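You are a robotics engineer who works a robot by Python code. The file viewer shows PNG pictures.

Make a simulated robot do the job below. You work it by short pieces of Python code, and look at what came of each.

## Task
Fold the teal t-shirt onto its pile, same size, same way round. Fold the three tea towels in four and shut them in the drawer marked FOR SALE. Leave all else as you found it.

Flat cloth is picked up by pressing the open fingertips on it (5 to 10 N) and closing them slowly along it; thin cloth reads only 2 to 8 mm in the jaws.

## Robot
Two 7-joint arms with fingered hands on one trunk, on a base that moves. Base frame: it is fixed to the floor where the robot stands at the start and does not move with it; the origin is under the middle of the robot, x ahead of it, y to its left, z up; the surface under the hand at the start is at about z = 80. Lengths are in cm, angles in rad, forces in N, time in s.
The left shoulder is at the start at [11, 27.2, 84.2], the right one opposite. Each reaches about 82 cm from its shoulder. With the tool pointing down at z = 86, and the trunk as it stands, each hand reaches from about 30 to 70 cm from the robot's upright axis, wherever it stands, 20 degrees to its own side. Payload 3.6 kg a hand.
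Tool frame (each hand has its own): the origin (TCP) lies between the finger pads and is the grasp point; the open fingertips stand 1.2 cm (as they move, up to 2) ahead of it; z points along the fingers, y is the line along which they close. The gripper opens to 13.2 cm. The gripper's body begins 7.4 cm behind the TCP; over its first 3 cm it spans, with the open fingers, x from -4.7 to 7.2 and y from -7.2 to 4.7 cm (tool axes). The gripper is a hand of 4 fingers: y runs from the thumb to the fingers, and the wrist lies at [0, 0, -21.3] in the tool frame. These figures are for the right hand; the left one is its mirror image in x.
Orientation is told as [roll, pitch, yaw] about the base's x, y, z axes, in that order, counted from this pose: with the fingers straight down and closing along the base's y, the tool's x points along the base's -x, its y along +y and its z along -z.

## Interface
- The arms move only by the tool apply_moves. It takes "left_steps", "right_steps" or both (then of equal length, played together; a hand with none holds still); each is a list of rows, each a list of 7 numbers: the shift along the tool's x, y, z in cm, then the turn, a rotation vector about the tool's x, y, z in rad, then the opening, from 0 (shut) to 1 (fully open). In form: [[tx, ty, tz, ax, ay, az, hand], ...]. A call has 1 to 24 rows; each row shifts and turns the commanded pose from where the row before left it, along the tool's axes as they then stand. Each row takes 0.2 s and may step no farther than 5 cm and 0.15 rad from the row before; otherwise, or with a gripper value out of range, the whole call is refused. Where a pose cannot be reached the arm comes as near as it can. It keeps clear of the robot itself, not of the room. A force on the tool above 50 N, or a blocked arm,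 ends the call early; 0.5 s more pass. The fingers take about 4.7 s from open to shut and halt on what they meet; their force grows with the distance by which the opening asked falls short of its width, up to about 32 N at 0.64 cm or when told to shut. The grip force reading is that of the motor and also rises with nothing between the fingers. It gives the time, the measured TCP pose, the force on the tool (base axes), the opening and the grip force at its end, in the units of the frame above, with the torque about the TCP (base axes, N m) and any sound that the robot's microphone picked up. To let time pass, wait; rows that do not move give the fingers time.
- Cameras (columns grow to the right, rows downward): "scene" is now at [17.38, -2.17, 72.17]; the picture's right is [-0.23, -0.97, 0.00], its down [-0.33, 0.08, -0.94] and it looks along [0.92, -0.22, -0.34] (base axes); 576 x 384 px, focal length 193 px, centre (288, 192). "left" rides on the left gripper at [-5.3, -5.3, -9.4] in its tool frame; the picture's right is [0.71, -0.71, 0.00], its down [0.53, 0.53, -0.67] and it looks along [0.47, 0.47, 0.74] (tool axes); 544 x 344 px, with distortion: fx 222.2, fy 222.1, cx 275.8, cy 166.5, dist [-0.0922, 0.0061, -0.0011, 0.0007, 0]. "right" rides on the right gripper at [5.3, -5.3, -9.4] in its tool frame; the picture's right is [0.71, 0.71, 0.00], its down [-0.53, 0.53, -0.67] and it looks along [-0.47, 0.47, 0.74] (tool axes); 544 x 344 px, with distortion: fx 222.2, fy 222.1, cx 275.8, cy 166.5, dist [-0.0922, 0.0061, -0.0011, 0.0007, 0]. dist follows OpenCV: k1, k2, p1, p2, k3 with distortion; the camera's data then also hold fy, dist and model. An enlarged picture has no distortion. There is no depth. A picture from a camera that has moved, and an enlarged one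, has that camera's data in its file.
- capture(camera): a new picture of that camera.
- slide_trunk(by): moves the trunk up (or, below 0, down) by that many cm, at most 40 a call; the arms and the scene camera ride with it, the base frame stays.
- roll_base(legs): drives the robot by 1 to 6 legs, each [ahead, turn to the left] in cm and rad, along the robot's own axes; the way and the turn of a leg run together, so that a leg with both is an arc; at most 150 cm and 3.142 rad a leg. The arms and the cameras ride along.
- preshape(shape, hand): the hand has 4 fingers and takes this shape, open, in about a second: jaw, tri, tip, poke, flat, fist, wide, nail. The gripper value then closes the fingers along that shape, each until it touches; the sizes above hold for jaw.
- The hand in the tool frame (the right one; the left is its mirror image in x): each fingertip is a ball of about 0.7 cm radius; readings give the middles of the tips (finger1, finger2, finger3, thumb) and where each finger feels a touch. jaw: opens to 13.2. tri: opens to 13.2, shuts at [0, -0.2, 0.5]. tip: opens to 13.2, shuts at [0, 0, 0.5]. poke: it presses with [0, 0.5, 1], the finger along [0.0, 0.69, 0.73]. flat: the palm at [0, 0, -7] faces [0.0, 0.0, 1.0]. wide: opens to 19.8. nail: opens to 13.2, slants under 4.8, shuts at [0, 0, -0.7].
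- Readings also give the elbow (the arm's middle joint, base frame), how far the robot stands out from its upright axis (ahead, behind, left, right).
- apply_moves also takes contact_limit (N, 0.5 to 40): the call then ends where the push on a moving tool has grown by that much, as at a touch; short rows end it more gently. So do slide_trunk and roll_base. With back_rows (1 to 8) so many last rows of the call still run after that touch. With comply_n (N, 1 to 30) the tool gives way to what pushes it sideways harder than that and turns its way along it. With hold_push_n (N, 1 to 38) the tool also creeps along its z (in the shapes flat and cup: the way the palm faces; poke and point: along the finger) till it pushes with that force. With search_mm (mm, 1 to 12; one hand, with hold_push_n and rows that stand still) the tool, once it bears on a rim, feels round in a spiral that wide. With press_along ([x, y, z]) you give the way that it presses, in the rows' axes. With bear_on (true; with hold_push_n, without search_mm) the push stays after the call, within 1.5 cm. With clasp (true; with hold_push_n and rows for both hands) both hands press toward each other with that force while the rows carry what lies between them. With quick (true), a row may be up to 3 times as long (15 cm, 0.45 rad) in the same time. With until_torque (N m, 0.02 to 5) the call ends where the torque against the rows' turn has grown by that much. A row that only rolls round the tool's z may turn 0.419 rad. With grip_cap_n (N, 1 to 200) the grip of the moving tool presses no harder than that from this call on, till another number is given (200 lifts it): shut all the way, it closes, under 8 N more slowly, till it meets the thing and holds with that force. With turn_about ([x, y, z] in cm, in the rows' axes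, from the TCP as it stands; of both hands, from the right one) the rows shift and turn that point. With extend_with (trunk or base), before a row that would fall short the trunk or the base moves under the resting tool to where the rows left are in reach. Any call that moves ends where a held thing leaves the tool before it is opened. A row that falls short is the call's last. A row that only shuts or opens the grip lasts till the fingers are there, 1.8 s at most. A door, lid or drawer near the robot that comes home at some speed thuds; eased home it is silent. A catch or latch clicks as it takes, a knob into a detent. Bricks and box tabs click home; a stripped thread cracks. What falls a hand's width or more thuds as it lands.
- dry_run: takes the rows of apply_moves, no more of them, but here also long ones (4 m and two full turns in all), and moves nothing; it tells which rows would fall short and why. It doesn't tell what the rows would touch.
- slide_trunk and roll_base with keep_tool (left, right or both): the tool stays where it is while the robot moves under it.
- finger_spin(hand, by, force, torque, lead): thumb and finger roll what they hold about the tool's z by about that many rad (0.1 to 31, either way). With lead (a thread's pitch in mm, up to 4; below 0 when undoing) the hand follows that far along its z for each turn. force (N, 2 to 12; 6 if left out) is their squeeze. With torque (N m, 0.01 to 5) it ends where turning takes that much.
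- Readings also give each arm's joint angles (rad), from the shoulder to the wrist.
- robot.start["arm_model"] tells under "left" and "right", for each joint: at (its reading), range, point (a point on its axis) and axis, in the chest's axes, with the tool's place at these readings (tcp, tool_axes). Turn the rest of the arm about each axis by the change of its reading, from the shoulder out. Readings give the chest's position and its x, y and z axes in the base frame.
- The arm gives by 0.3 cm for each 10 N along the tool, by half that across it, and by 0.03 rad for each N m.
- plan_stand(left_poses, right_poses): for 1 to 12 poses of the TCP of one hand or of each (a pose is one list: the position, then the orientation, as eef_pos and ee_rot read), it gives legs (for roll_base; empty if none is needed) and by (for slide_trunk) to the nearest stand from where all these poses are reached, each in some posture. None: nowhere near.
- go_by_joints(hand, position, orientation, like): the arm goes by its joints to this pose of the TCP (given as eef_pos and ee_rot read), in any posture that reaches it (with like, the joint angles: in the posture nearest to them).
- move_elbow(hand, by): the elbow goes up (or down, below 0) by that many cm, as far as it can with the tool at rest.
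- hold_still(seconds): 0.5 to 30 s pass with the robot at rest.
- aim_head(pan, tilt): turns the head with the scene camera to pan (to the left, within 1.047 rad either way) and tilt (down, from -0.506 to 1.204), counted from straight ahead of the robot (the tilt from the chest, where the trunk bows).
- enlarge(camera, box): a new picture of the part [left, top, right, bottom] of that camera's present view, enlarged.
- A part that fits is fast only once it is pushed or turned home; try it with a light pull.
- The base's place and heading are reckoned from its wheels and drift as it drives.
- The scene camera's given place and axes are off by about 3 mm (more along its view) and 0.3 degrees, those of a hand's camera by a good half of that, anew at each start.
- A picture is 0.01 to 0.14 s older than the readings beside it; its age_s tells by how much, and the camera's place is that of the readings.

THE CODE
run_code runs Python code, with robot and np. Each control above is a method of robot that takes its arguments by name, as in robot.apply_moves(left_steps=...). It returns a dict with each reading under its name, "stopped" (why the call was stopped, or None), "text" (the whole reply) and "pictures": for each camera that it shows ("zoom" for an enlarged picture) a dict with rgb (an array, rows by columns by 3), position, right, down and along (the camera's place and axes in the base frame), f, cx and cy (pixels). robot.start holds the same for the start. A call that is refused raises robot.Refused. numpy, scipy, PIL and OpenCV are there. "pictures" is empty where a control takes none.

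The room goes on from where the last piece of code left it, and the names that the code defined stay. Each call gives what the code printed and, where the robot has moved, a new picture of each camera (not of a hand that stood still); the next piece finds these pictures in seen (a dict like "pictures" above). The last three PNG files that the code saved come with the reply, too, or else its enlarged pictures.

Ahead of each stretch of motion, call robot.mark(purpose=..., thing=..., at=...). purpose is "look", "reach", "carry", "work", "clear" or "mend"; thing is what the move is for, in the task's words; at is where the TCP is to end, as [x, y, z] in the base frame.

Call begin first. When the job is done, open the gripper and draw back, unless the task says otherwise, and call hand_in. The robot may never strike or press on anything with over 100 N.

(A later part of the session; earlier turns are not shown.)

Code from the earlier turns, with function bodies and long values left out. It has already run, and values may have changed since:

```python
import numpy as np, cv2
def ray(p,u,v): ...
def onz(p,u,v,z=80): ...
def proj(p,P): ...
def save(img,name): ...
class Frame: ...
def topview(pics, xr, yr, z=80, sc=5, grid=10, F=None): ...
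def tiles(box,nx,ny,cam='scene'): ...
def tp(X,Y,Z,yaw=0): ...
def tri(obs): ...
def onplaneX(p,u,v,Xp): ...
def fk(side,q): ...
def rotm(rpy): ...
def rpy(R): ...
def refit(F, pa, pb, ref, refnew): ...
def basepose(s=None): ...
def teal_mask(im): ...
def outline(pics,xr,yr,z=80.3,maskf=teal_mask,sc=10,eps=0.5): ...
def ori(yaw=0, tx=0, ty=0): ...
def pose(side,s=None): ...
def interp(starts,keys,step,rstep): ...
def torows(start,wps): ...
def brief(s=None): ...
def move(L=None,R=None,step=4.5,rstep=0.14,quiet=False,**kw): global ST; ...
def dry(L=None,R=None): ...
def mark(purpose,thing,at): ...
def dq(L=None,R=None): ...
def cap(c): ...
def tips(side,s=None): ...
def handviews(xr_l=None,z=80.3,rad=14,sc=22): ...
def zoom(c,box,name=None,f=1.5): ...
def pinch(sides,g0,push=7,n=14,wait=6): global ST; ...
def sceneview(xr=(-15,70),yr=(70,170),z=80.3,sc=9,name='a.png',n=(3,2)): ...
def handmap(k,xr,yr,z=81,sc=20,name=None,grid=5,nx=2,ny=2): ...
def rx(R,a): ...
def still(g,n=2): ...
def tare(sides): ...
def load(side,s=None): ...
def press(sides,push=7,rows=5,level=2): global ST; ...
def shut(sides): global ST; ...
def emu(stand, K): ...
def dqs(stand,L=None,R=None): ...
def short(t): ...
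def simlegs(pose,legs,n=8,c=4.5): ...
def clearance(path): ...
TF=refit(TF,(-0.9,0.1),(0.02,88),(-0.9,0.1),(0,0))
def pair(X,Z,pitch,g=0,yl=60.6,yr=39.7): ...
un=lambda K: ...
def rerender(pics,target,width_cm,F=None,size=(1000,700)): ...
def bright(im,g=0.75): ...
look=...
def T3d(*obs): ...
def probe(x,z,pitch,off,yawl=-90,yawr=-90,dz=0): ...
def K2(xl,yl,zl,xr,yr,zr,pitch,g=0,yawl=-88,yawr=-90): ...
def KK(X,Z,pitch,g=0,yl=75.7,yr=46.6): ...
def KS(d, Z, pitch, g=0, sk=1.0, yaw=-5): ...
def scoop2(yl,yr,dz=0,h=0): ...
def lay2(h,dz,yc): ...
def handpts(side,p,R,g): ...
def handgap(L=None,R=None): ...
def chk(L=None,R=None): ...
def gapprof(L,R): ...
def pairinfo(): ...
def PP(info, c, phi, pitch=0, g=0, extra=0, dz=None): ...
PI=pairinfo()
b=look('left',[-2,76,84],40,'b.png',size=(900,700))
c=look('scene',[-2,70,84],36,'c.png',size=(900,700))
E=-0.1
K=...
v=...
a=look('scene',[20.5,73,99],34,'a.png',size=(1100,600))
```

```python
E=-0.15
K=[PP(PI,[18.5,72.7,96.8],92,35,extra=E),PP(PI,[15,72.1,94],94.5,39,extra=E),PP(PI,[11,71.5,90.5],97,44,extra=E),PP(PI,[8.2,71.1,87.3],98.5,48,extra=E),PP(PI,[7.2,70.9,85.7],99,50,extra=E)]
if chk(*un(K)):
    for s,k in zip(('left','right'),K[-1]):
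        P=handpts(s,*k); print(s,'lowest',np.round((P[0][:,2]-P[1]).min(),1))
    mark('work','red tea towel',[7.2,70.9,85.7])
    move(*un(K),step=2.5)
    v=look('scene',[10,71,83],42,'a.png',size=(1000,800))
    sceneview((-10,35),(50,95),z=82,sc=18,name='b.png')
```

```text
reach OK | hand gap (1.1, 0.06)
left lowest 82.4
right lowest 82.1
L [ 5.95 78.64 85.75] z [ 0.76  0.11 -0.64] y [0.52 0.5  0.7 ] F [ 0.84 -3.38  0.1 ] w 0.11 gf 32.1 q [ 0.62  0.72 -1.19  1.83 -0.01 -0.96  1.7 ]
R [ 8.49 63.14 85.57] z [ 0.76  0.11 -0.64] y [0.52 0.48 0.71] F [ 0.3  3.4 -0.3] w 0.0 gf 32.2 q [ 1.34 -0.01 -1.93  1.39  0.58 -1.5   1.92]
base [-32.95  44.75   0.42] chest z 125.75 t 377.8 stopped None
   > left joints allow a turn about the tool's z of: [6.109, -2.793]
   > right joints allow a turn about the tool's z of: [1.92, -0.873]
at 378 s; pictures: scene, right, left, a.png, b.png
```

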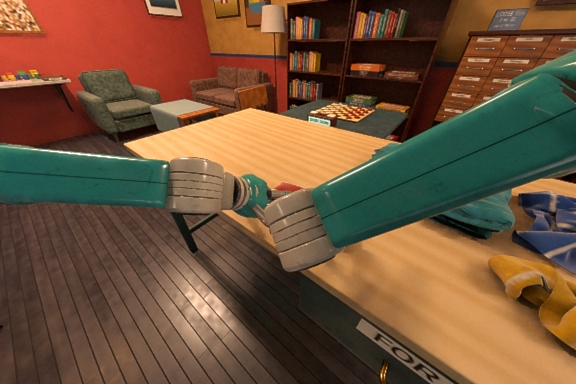

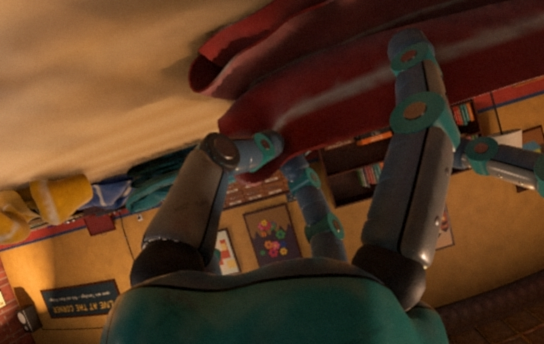

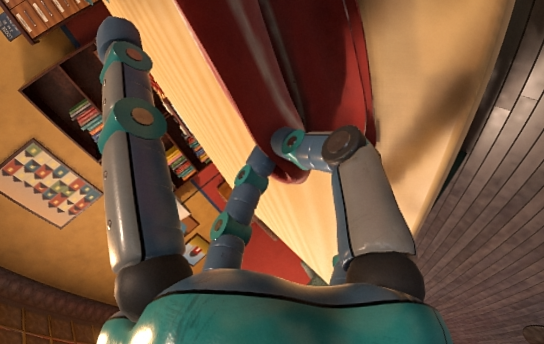

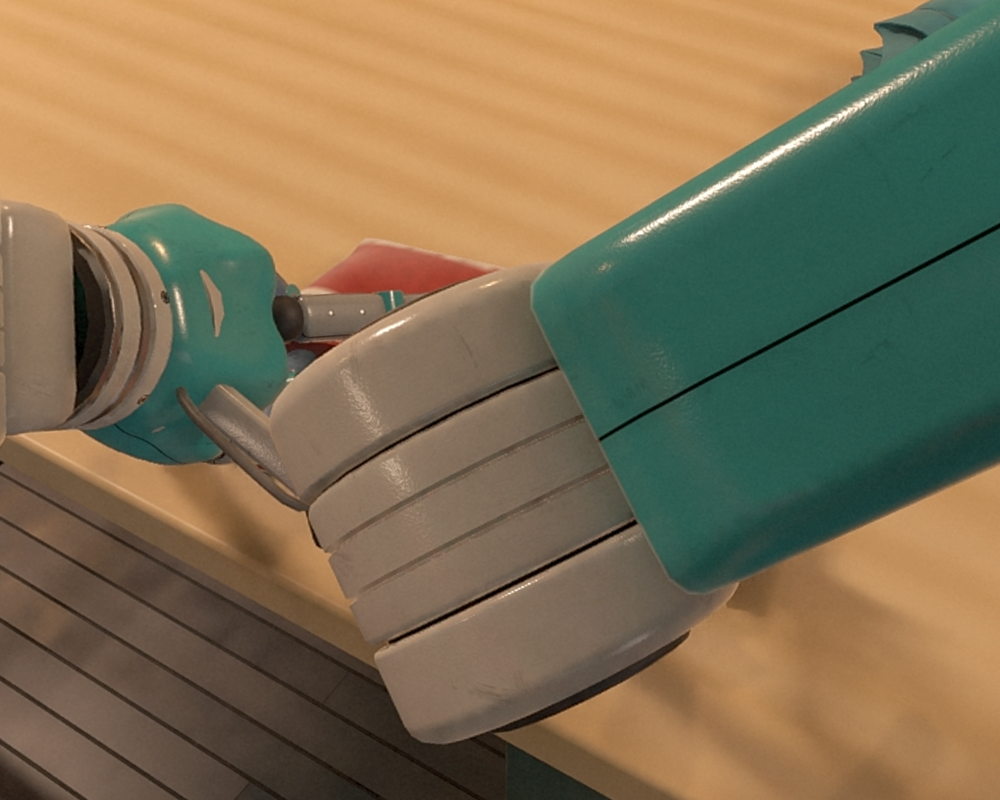

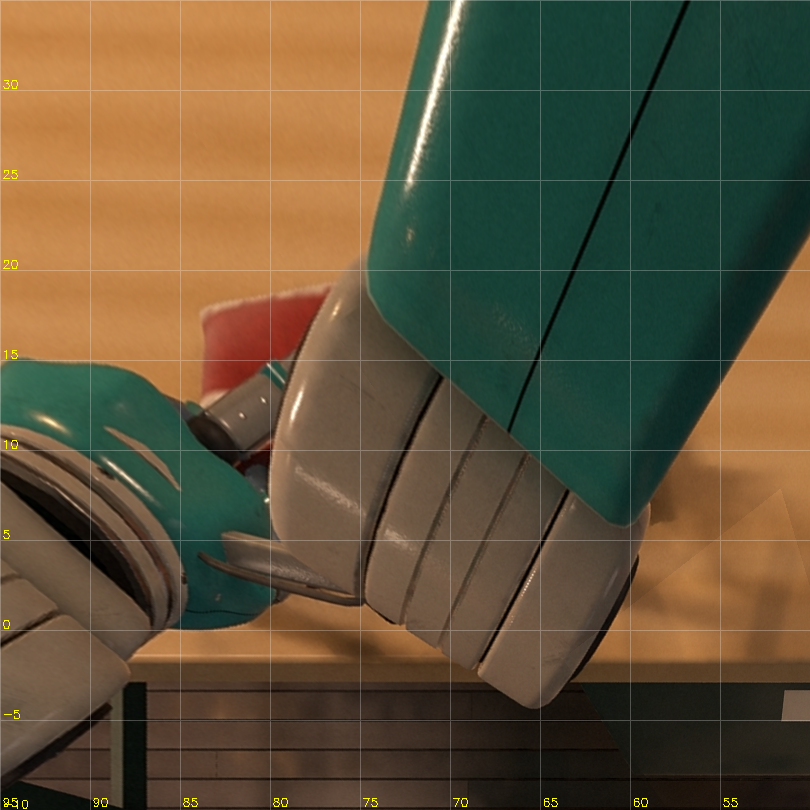

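```python
pr=cap('right'); pl=cap('left')
for p,pts in ((pr,[(190,85,80.6),(205,95,80.2),(260,88,80.2),(330,40,80.2)]),(pl,[(380,140,80.5),(375,100,80.3),(360,10,80.3)])):
    for u,v_,z in pts: print((u,v_),np.round(TF.t(onz(p,u,v_,z)),1))
a=look('right',[8,62,83],22,'a.png'); b=look('left',[6,79,83],22,'b.png')
```

```text
(190, 85) [ 7.9 59.8 80.6]
(205, 95) [10.8 59.5 80.2]
(260, 88) [13.  63.  80.2]
(330, 40) [ 9.  67.9 80.2]
(380, 140) [ 2.9 80.1 80.5]
(375, 100) [ 3.5 77.7 80.3]
(360, 10) [ 4.3 73.4 80.3]
at 378 s; pictures: a.png, b.png
```

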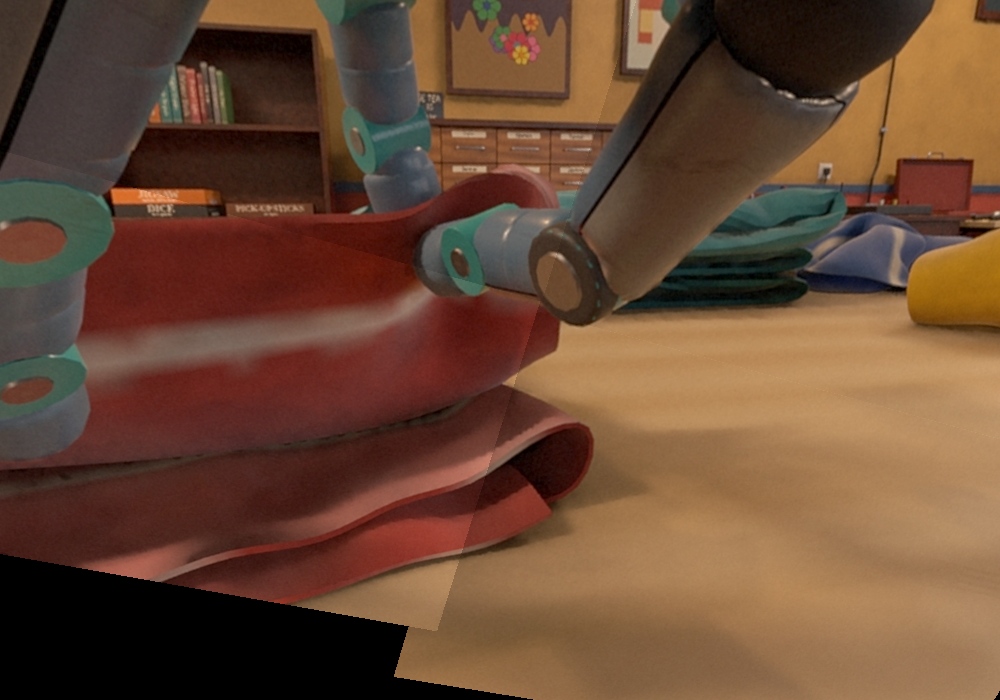

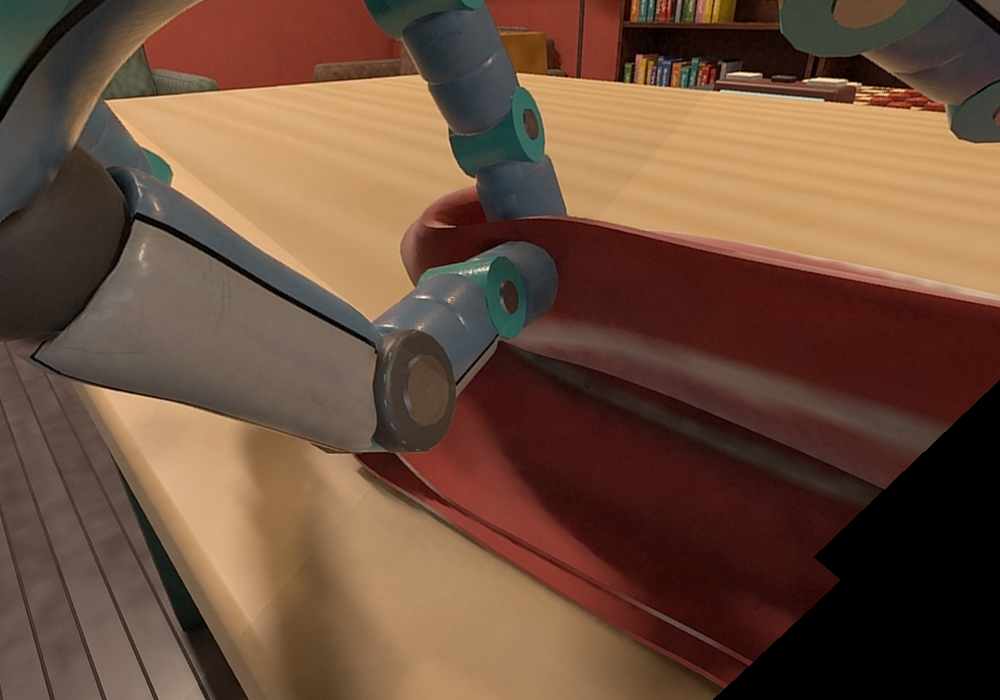

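```python
K0=PP(PI,[7.2,70.9,85.7],99,50,g=.2,extra=.2)
K=[K0,PP(PI,[3,70.2,85.9],99,50,g=.2,extra=.8),PP(PI,[-2,69.5,88],99,46,g=.2,extra=2.5),PP(PI,[-3,70,96],99,30,g=.2,extra=6)]
if chk(*un(K)):
    mark('clear','red tea towel',[-3,70,96])
    move(*un([K0,K0]),quiet=True)
    move(*un(K[1:]),step=3)
    v=look('scene',[10,71,83],42,'a.png',size=(1000,800))
    a=look('right',[12,70,82],36,'b.png'); b=look('left',[12,70,82],36,'c.png')
```

```text
reach OK | hand gap (1.8, 0.0)
L [-5.17 83.86 96.05] z [ 0.49  0.07 -0.87] y [0.72 0.52 0.45] F [0.38 0.34 0.1 ] w 2.62 gf 0.0 q [ 0.8   1.19 -1.12  2.3   0.72 -1.18  1.54]
R [-0.8  56.15 95.85] z [ 0.5   0.08 -0.86] y [0.73 0.51 0.46] F [0.84 0.12 0.  ] w 2.62 gf 0.0 q [ 1.44  0.27 -1.61  2.03  0.91 -1.71  1.96]
base [-32.95  44.75   0.42] chest z 125.68 t 381.5 stopped None
   > left joints allow a turn about the tool's z of: [5.585, -2.967]
   > right joints allow a turn about the tool's z of: [1.396, -3.142]
at 381 s; pictures: scene, right, left, a.png, b.png, c.png
```

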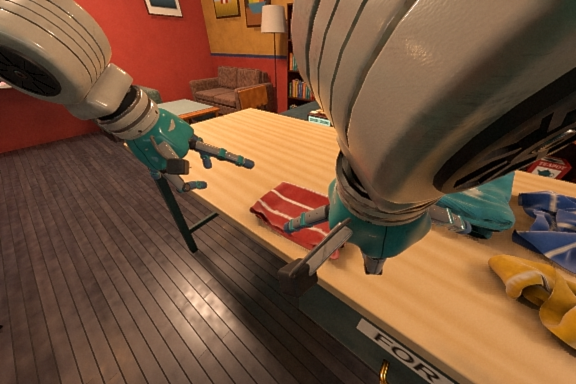

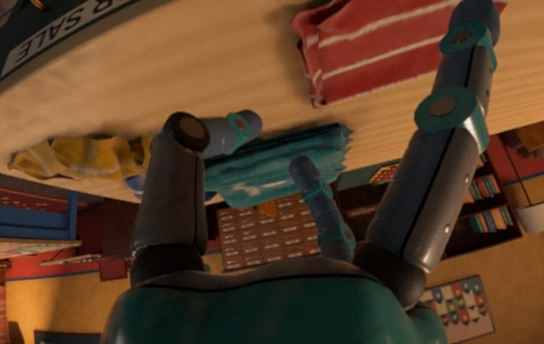

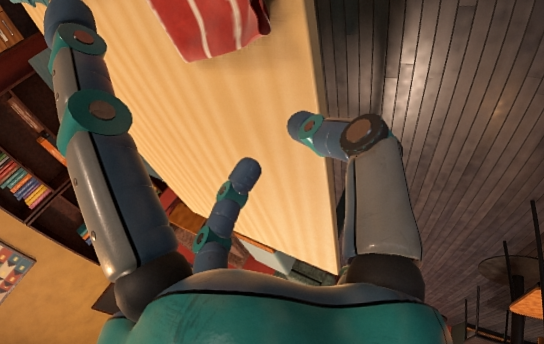

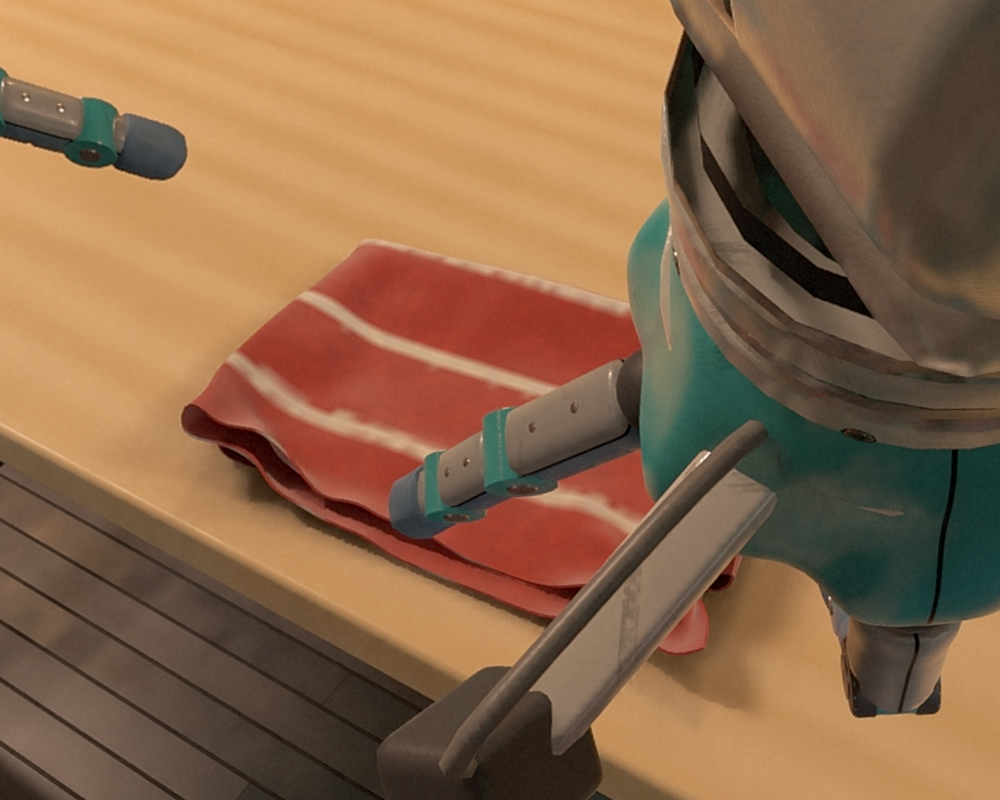

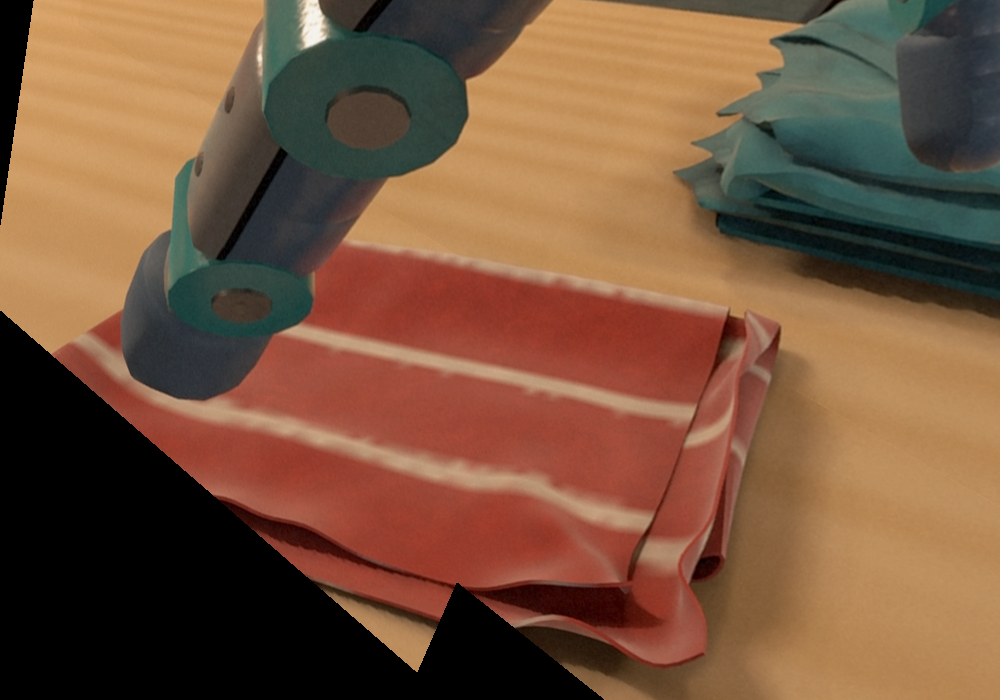

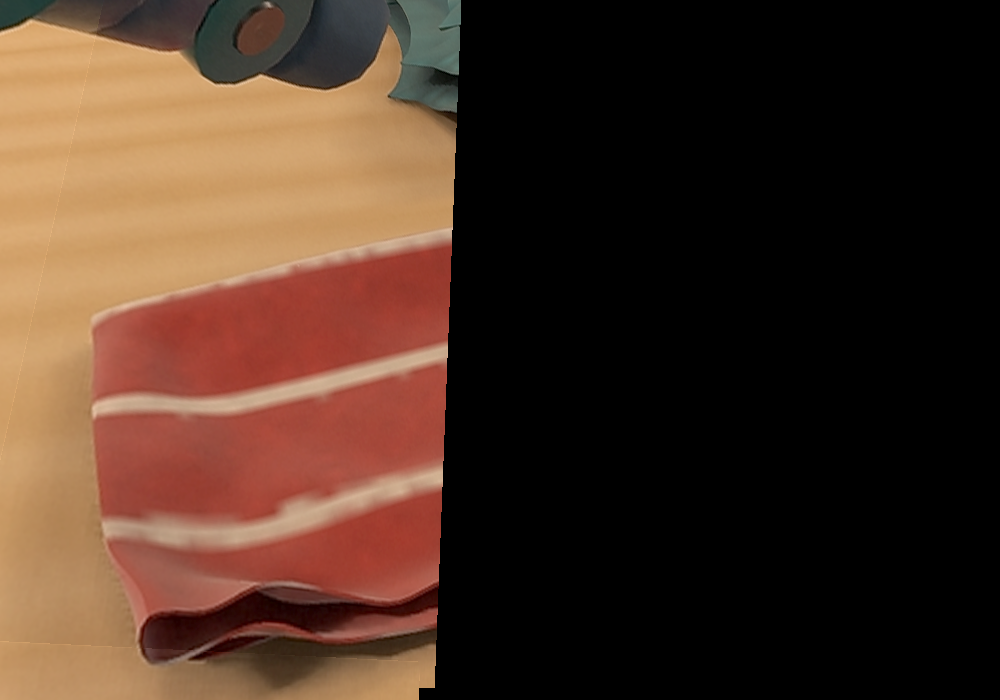

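```python
mark('look','yellow tea towel',pose('right')[0])
ST=robot.aim_head(pan=-0.75,tilt=0.7)
v=look('scene',[17,20,82],42,'a.png',size=(1100,800))
sceneview((-5,65),(-5,50),z=81,sc=14,name='b.png')
a=look('right',[17,20,82],42,'c.png')
```

```text
at 383 s; pictures: scene, a.png, b.png, c.png
```

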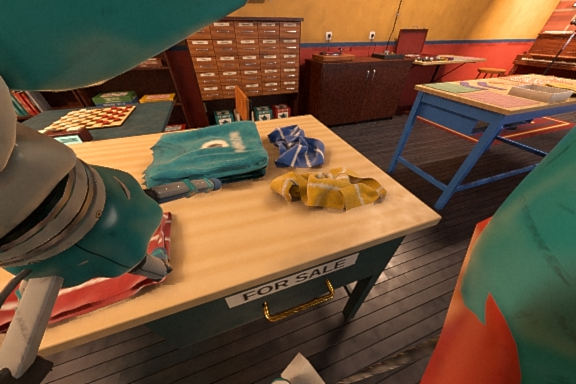

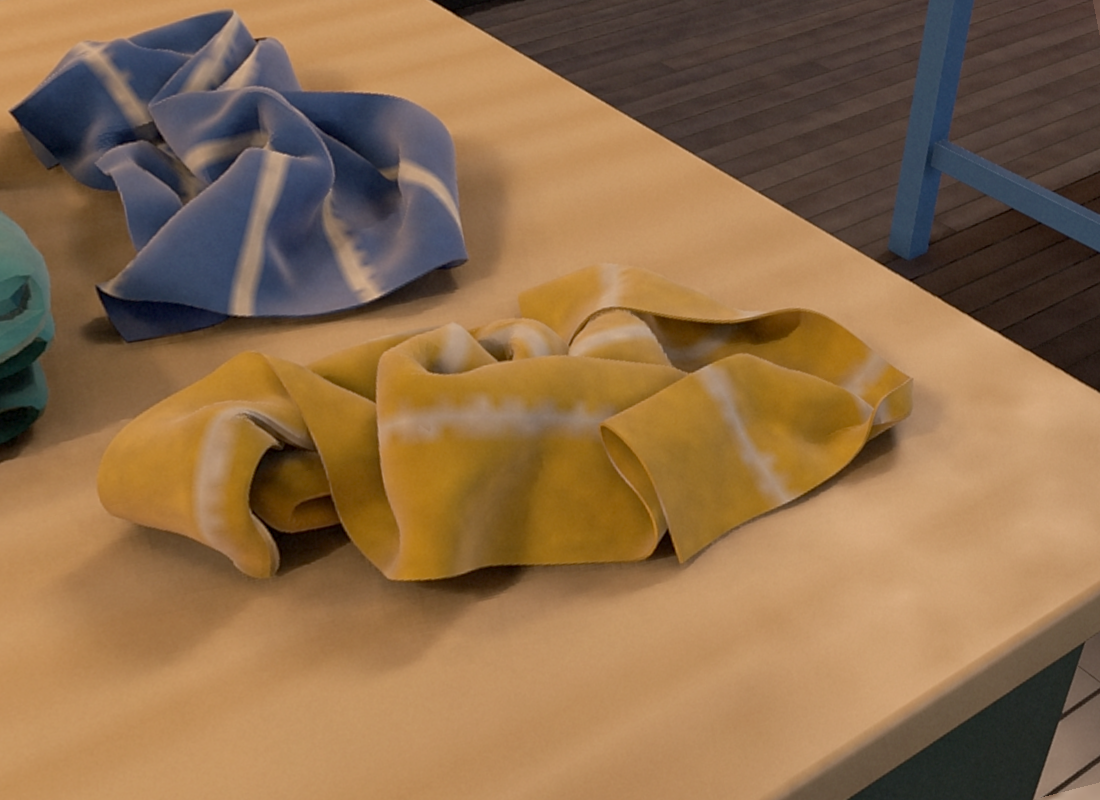

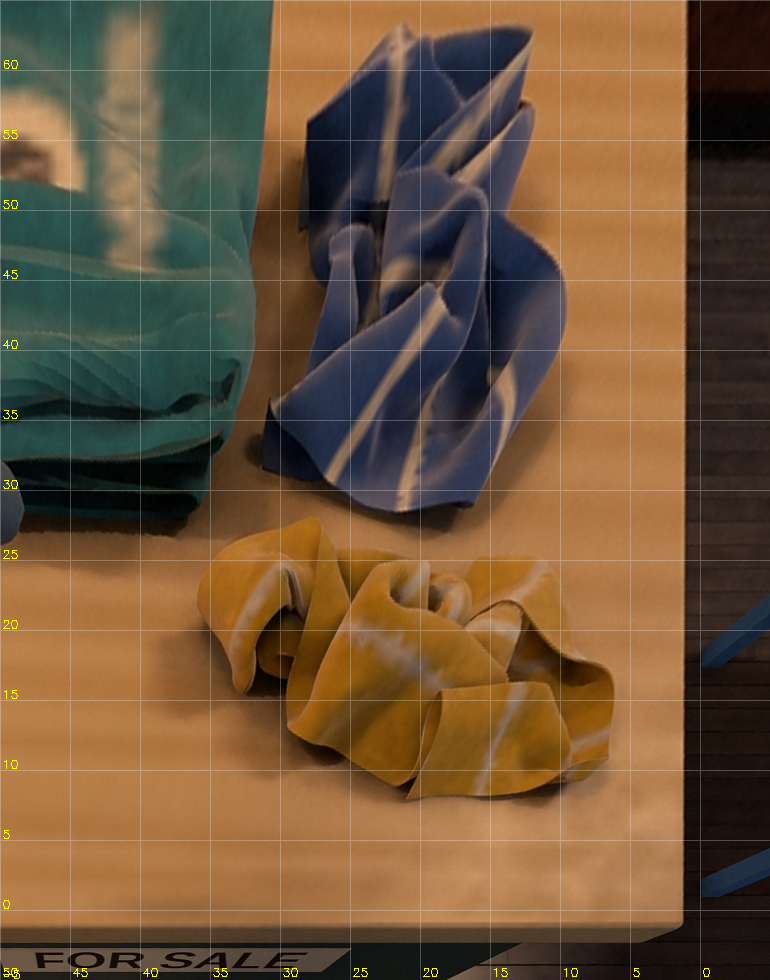

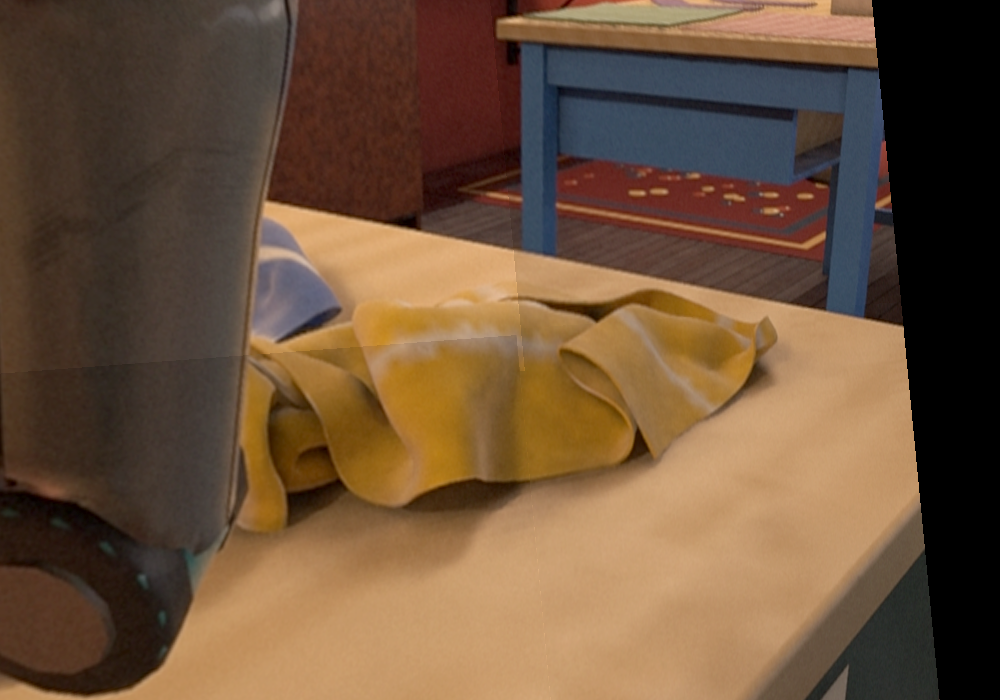

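```python
from scipy.optimize import minimize
Yv0,Yr0=v,a
def plan(goal,x0,w=25):
    b=basepose(); g=np.array([goal[0],goal[1],np.radians(goal[2])])
    def f(x):
        L=x.reshape(-1,2); e=simlegs(tuple(b),L,n=2)[-1]-g
        return 20*(e[0]**2+e[1]**2+(40*e[2])**2)+np.sum(np.hypot(L[:,0],w*L[:,1]))
    r=minimize(f,np.array(x0,float).ravel(),method='Powell',options=dict(maxiter=60,xtol=1e-3,ftol=1e-6)); r=minimize(f,r.x,method='BFGS')
    L=r.x.reshape(-1,2); P=simlegs(tuple(b),L); print(np.round(L,2).tolist(),'end',np.round(P[-1],2),'cost',round(r.fun,1),'clear',clearance(P),'minX',P[:,0].min().round(1)); return L
L1=plan((-33,25,0),[[-25,0],[10,-.9],[15,.5]])
L2=plan((-33,25,0),[[-20,.5],[-10,-.9],[25,0]])
L3=plan((-33,25,0),[[-25,.2],[25,-.6]])
S=(-33,25,0)
Lk=emu(S,[([4,44,99],ori(-130,15),.31),([6,43,101],ori(-200,15),.31),([8,42,103],ori(-270,15),.31)])
Rk=emu(S,[([2,16,98],ori(-85,20),.31),([3,10,100],ori(-90,10),.31),([4,4,101],ori(-90,0),.31)])
chk(Lk,Rk)
```

```text
[[-11.92, 0.97], [-22.99, -0.63], [20.21, -0.75]] end [-33.04  25.05   0.  ] cost 82.5 clear (np.float64(9.5), np.float64(33.0)) minX -50.2
[[-11.92, 0.97], [-22.99, -0.63], [20.21, -0.75]] end [-33.04  25.05   0.  ] cost 82.5 clear (np.float64(9.5), np.float64(33.0)) minX -50.2
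[[-38.25, 2.14], [13.57, -2.55]] end [-33.12  25.04   0.  ] cost 131.2 clear (np.float64(1.2), np.float64(27.8)) minX -40.0
reach OK | hand gap (7.6, 0.14)
at 383 s; pictures: scene
```

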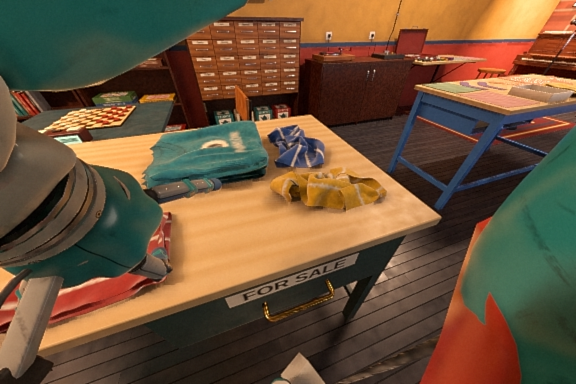

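```python
L1=plan((-33,25,0),[[-25,0],[10,-.9],[15,.5]],w=70)
mark('reach','yellow tea towel',[8,42,103])
move(Lk,Rk,step=4.5,rstep=.145,quiet=True)
ST=robot.roll_base(legs=[[float(a),float(t)] for a,t in L1]); brief()
ST=robot.aim_head(pan=0.0,tilt=0.7)
v=look('scene',[17,20,82],42,'a.png',size=(1100,800))
Q=sceneview((-10,65),(-10,65),z=80,sc=11,name='b.png')
```

```text
[[-40.23, 0.19], [-7.52, -0.58], [42.42, -0.02]] end [-33.03  25.1   -0.  ] cost 126.6 clear (np.float64(9.5), np.float64(33.0)) minX -75.4
L [ 10.37  40.72 103.06] z [ 0.26 -0.01 -0.97] y [-0.97  0.01 -0.26] F [0.26 0.18 0.1 ] w 3.99 gf 0.0 q [ 1.52  0.98 -1.52  2.16  1.29 -1.29 -1.58]
R [  6.     2.71 101.02] z [ 0. -0. -1.] y [ 1.   -0.01  0.  ] F [ 0.9 -0.3  0. ] w 4.07 gf 0.1 q [ 1.33  1.06 -1.37  2.14  1.49 -1.39  1.35]
base [-31.27  23.99  -0.02] chest z 125.75 t 395.8 stopped None
at 397 s; pictures: scene, right, left, a.png, b.png
```

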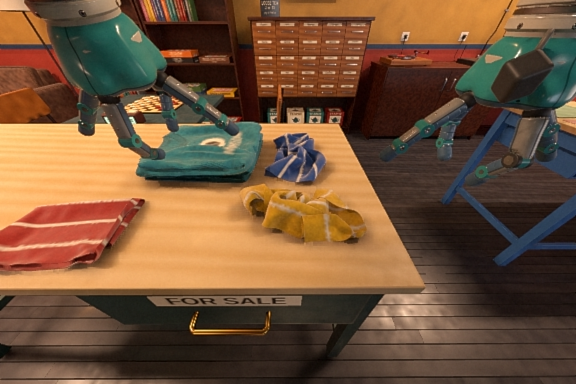

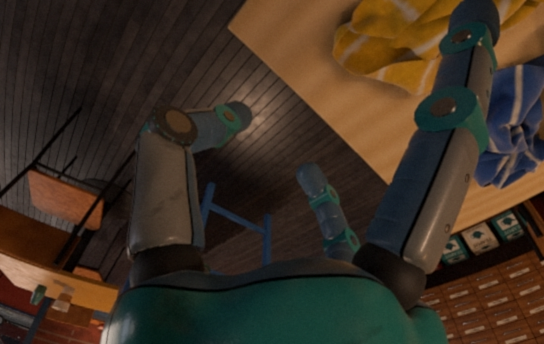

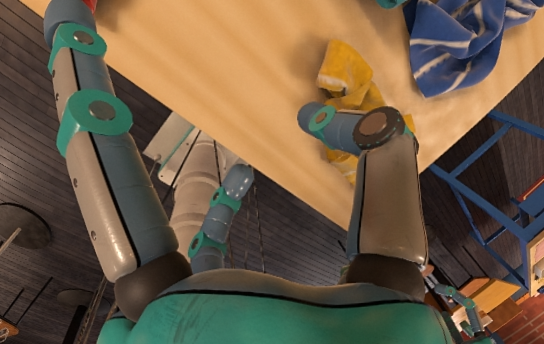

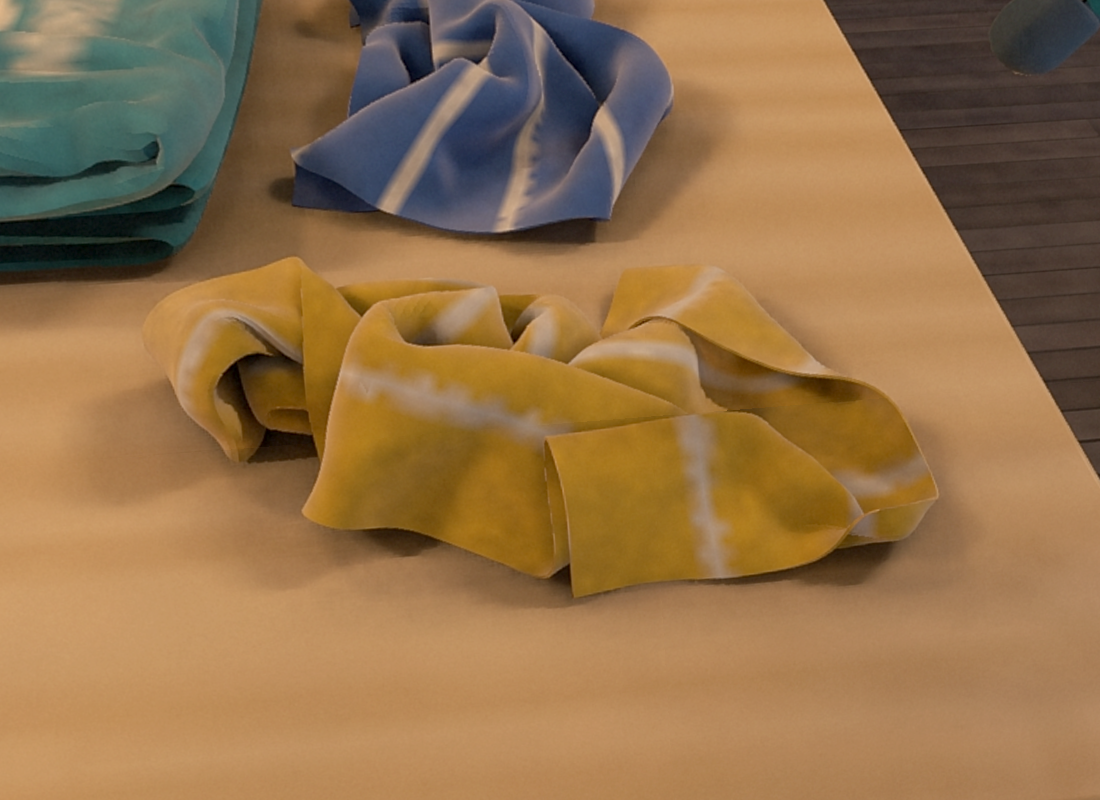

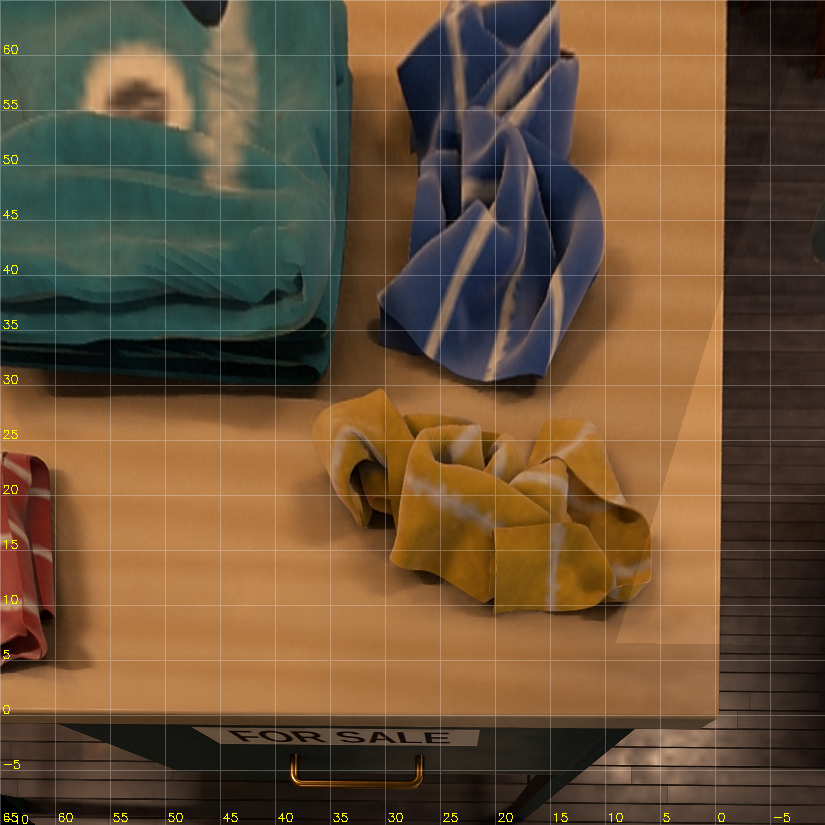

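```python
TF=refit(TF,(0.0,0),(0.5,60),(0.0,-0.25),(0,0))
Ys=look('scene',[16,14,82],26,'a.png',size=(1100,800))
Yr=look('right',[16,14,82],28,'b.png',size=(1100,800),g=.6)
Yl=look('left',[16,18,82],30,'c.png',size=(1100,800))
print(TF.t(Yr['position']),TF.t(Yl['position']),TF.t(Ys['position']))
```

```text
[  0.52   8.36 110.36] [ 12.7   46.39 113.35] [-15.12  24.02 114.3 ]
at 397 s; pictures: a.png, b.png, c.png
```

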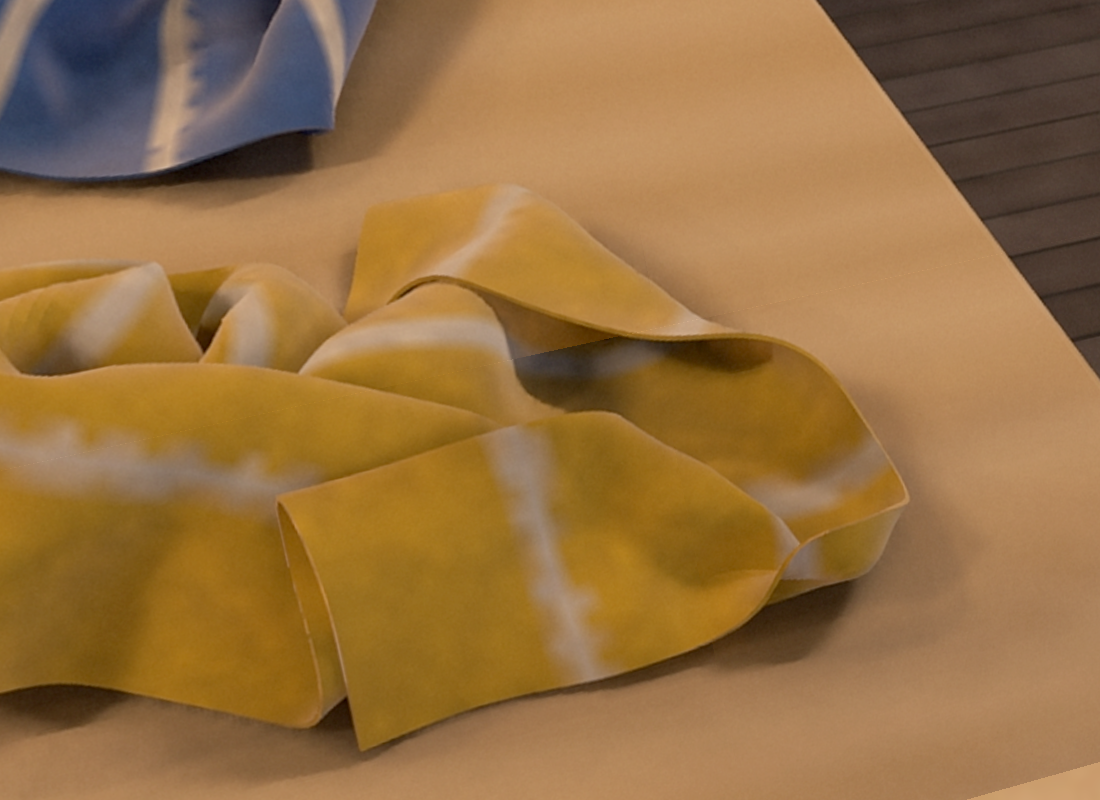

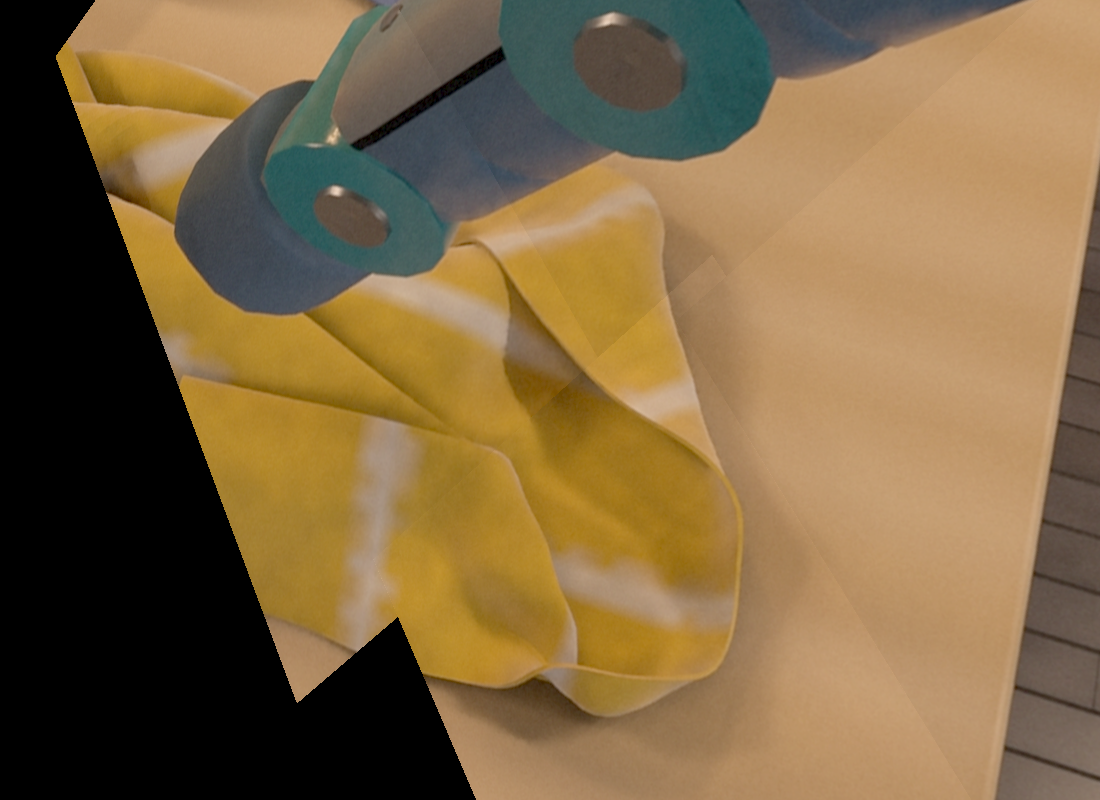

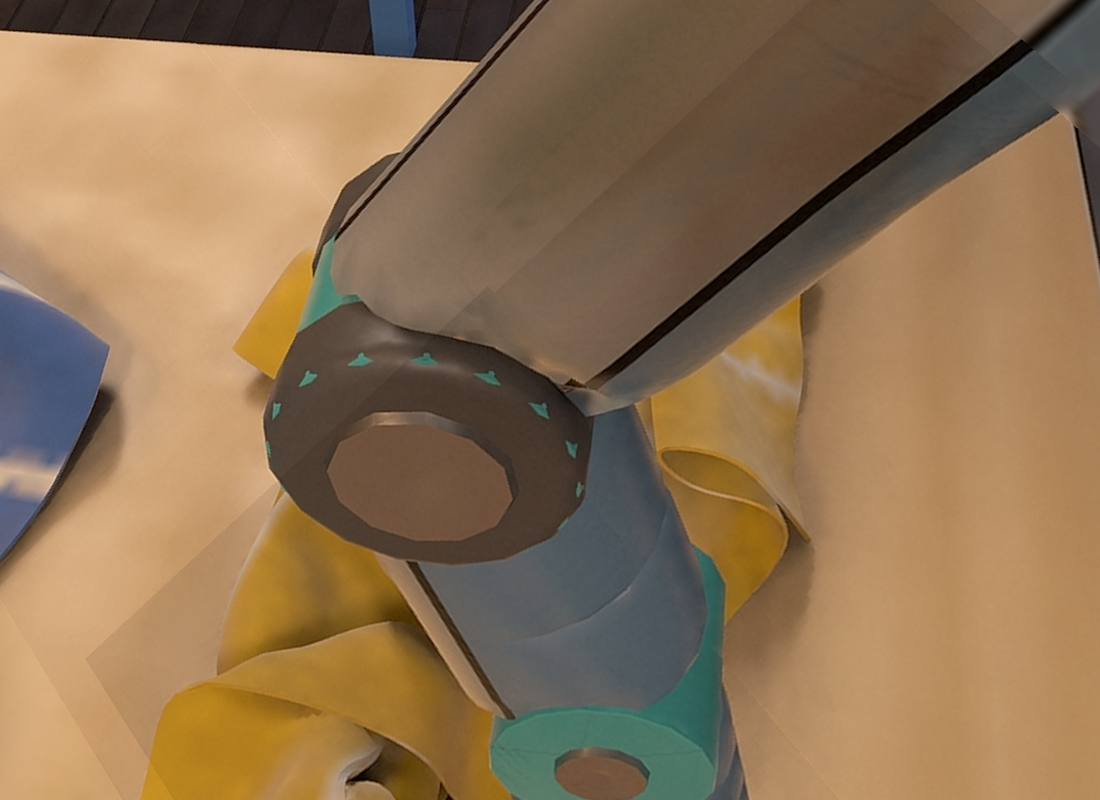

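```python
P={'C1':[(Ys,362,750),(Yl,810,541)],'loop':[(Ys,278,498),(Yr,182,376),(Yl,660,455)],'under':[(Ys,312,727),(Yl,787,530)],
'farstripe':[(Ys,440,277),(Yr,490,243)],'backtip':[(Ys,366,207),(Yl,233,347)],'stripe1 edge':[(Ys,585,683),(Yr,355,651)],'stripe1 top':[(Ys,515,428),(Yr,388,421)],'stripe4':[(Ys,675,337),(Yr,645,418)],
'farstripe back':[(Ys,515,187),(Yr,645,190)],'s2':[(Ys,795,548),(Yr,548,664)],'kink':[(Ys,907,500),(Yr,722,670)]}
for k,q in P.items(): print(k,T3d(*q))
for z in (80.5,81.5,82.5): print(z,np.round(TF.t(onz(Ys,345,318,z)),1),np.round(TF.t(onz(Ys,385,303,z)),1))
```

```text
[ 8.79 20.54 80.26] [0.12 0.12]
C1 [ 8.79 20.54 80.26]
[12.58 21.5  84.43] [0.47 0.45 0.33]
loop [12.58 21.5  84.43]
[ 9.33 21.25 81.14] [0.19 0.19]
under [ 9.33 21.25 81.14]
[17.81 16.17 85.09] [0.16 0.16]
farstripe [17.81 16.17 85.09]
[25.45 16.18 81.1 ] [0. 0.]
backtip [25.45 16.18 81.1 ]
[ 8.18 15.87 81.78] [0.14 0.14]
stripe1 edge [ 8.18 15.87 81.78]
[11.99 16.22 85.85] [0.22 0.22]
stripe1 top [11.99 16.22 85.85]
[15.14 11.31 84.06] [0.04 0.04]
stripe4 [15.14 11.31 84.06]
[21.29 13.3  84.36] [0.13 0.13]
farstripe back [21.29 13.3  84.36]
[ 8.63 11.27 84.01] [0.24 0.24]
s2 [ 8.63 11.27 84.01]
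[10.28  7.76 82.57] [0.24 0.24]
kink [10.28  7.76 82.57]
80.5 [21.9 17.7 80.5] [22.2 16.5 80.5]
81.5 [20.8 17.8 81.5] [21.1 16.7 81.5]
82.5 [19.7 18.  82.5] [20.  17.  82.5]
at 397 s; pictures: none, as the robot has not moved
```

```python
RL=rx(ori(-282),.022)
L=[([9,28,96],ori(-278,6),.31),([8.6,18,89],RL,.31)]
R=[([6,-3,102],ori(-90,0,10),.31),([6,-8,103],ori(-90,0,25),.31)]
if chk(L,R):
    mark('reach','yellow tea towel',[8.6,18,82])
    move(L,R)
    print(ST['left_fingertips'])
    Yl2=look('left',[10,18,82],20,'a.png',size=(1000,800))
    Ys2=look('scene',[10,18,84],26,'b.png',size=(1000,800))
```

```text
reach OK | hand gap (12.0, 0.95)
L [ 8.57 18.1  88.97] z [ 0.02  0.   -1.  ] y [-0.98  0.2  -0.02] F [0.18 0.24 0.  ] w 3.99 gf 0.1 q [ 1.39  0.11 -1.56  1.28  1.4  -1.26 -1.87]
R [  6.09  -7.94 103.  ] z [ 0.    0.43 -0.9 ] y [1. 0. 0.] F [ 0.66 -0.11 -0.4 ] w 4.07 gf 0.1 q [ 1.03  1.57 -1.21  2.05  1.96 -1.03  0.56]
base [-31.47  23.98  -0.01] chest z 125.75 t 399.2 stopped None
   > left joints allow a turn about the tool's z of: [1.047, -5.236]
   > right joints allow a turn about the tool's z of: [2.443, -3.665]
[[-9.59, -0.04, -0.84], [-0.01, 2.69, 0.49], [9.61, -0.07, -0.97], [-0.07, -2.75, 0.49]]
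at 399 s; pictures: scene, right, left, a.png, b.png
```

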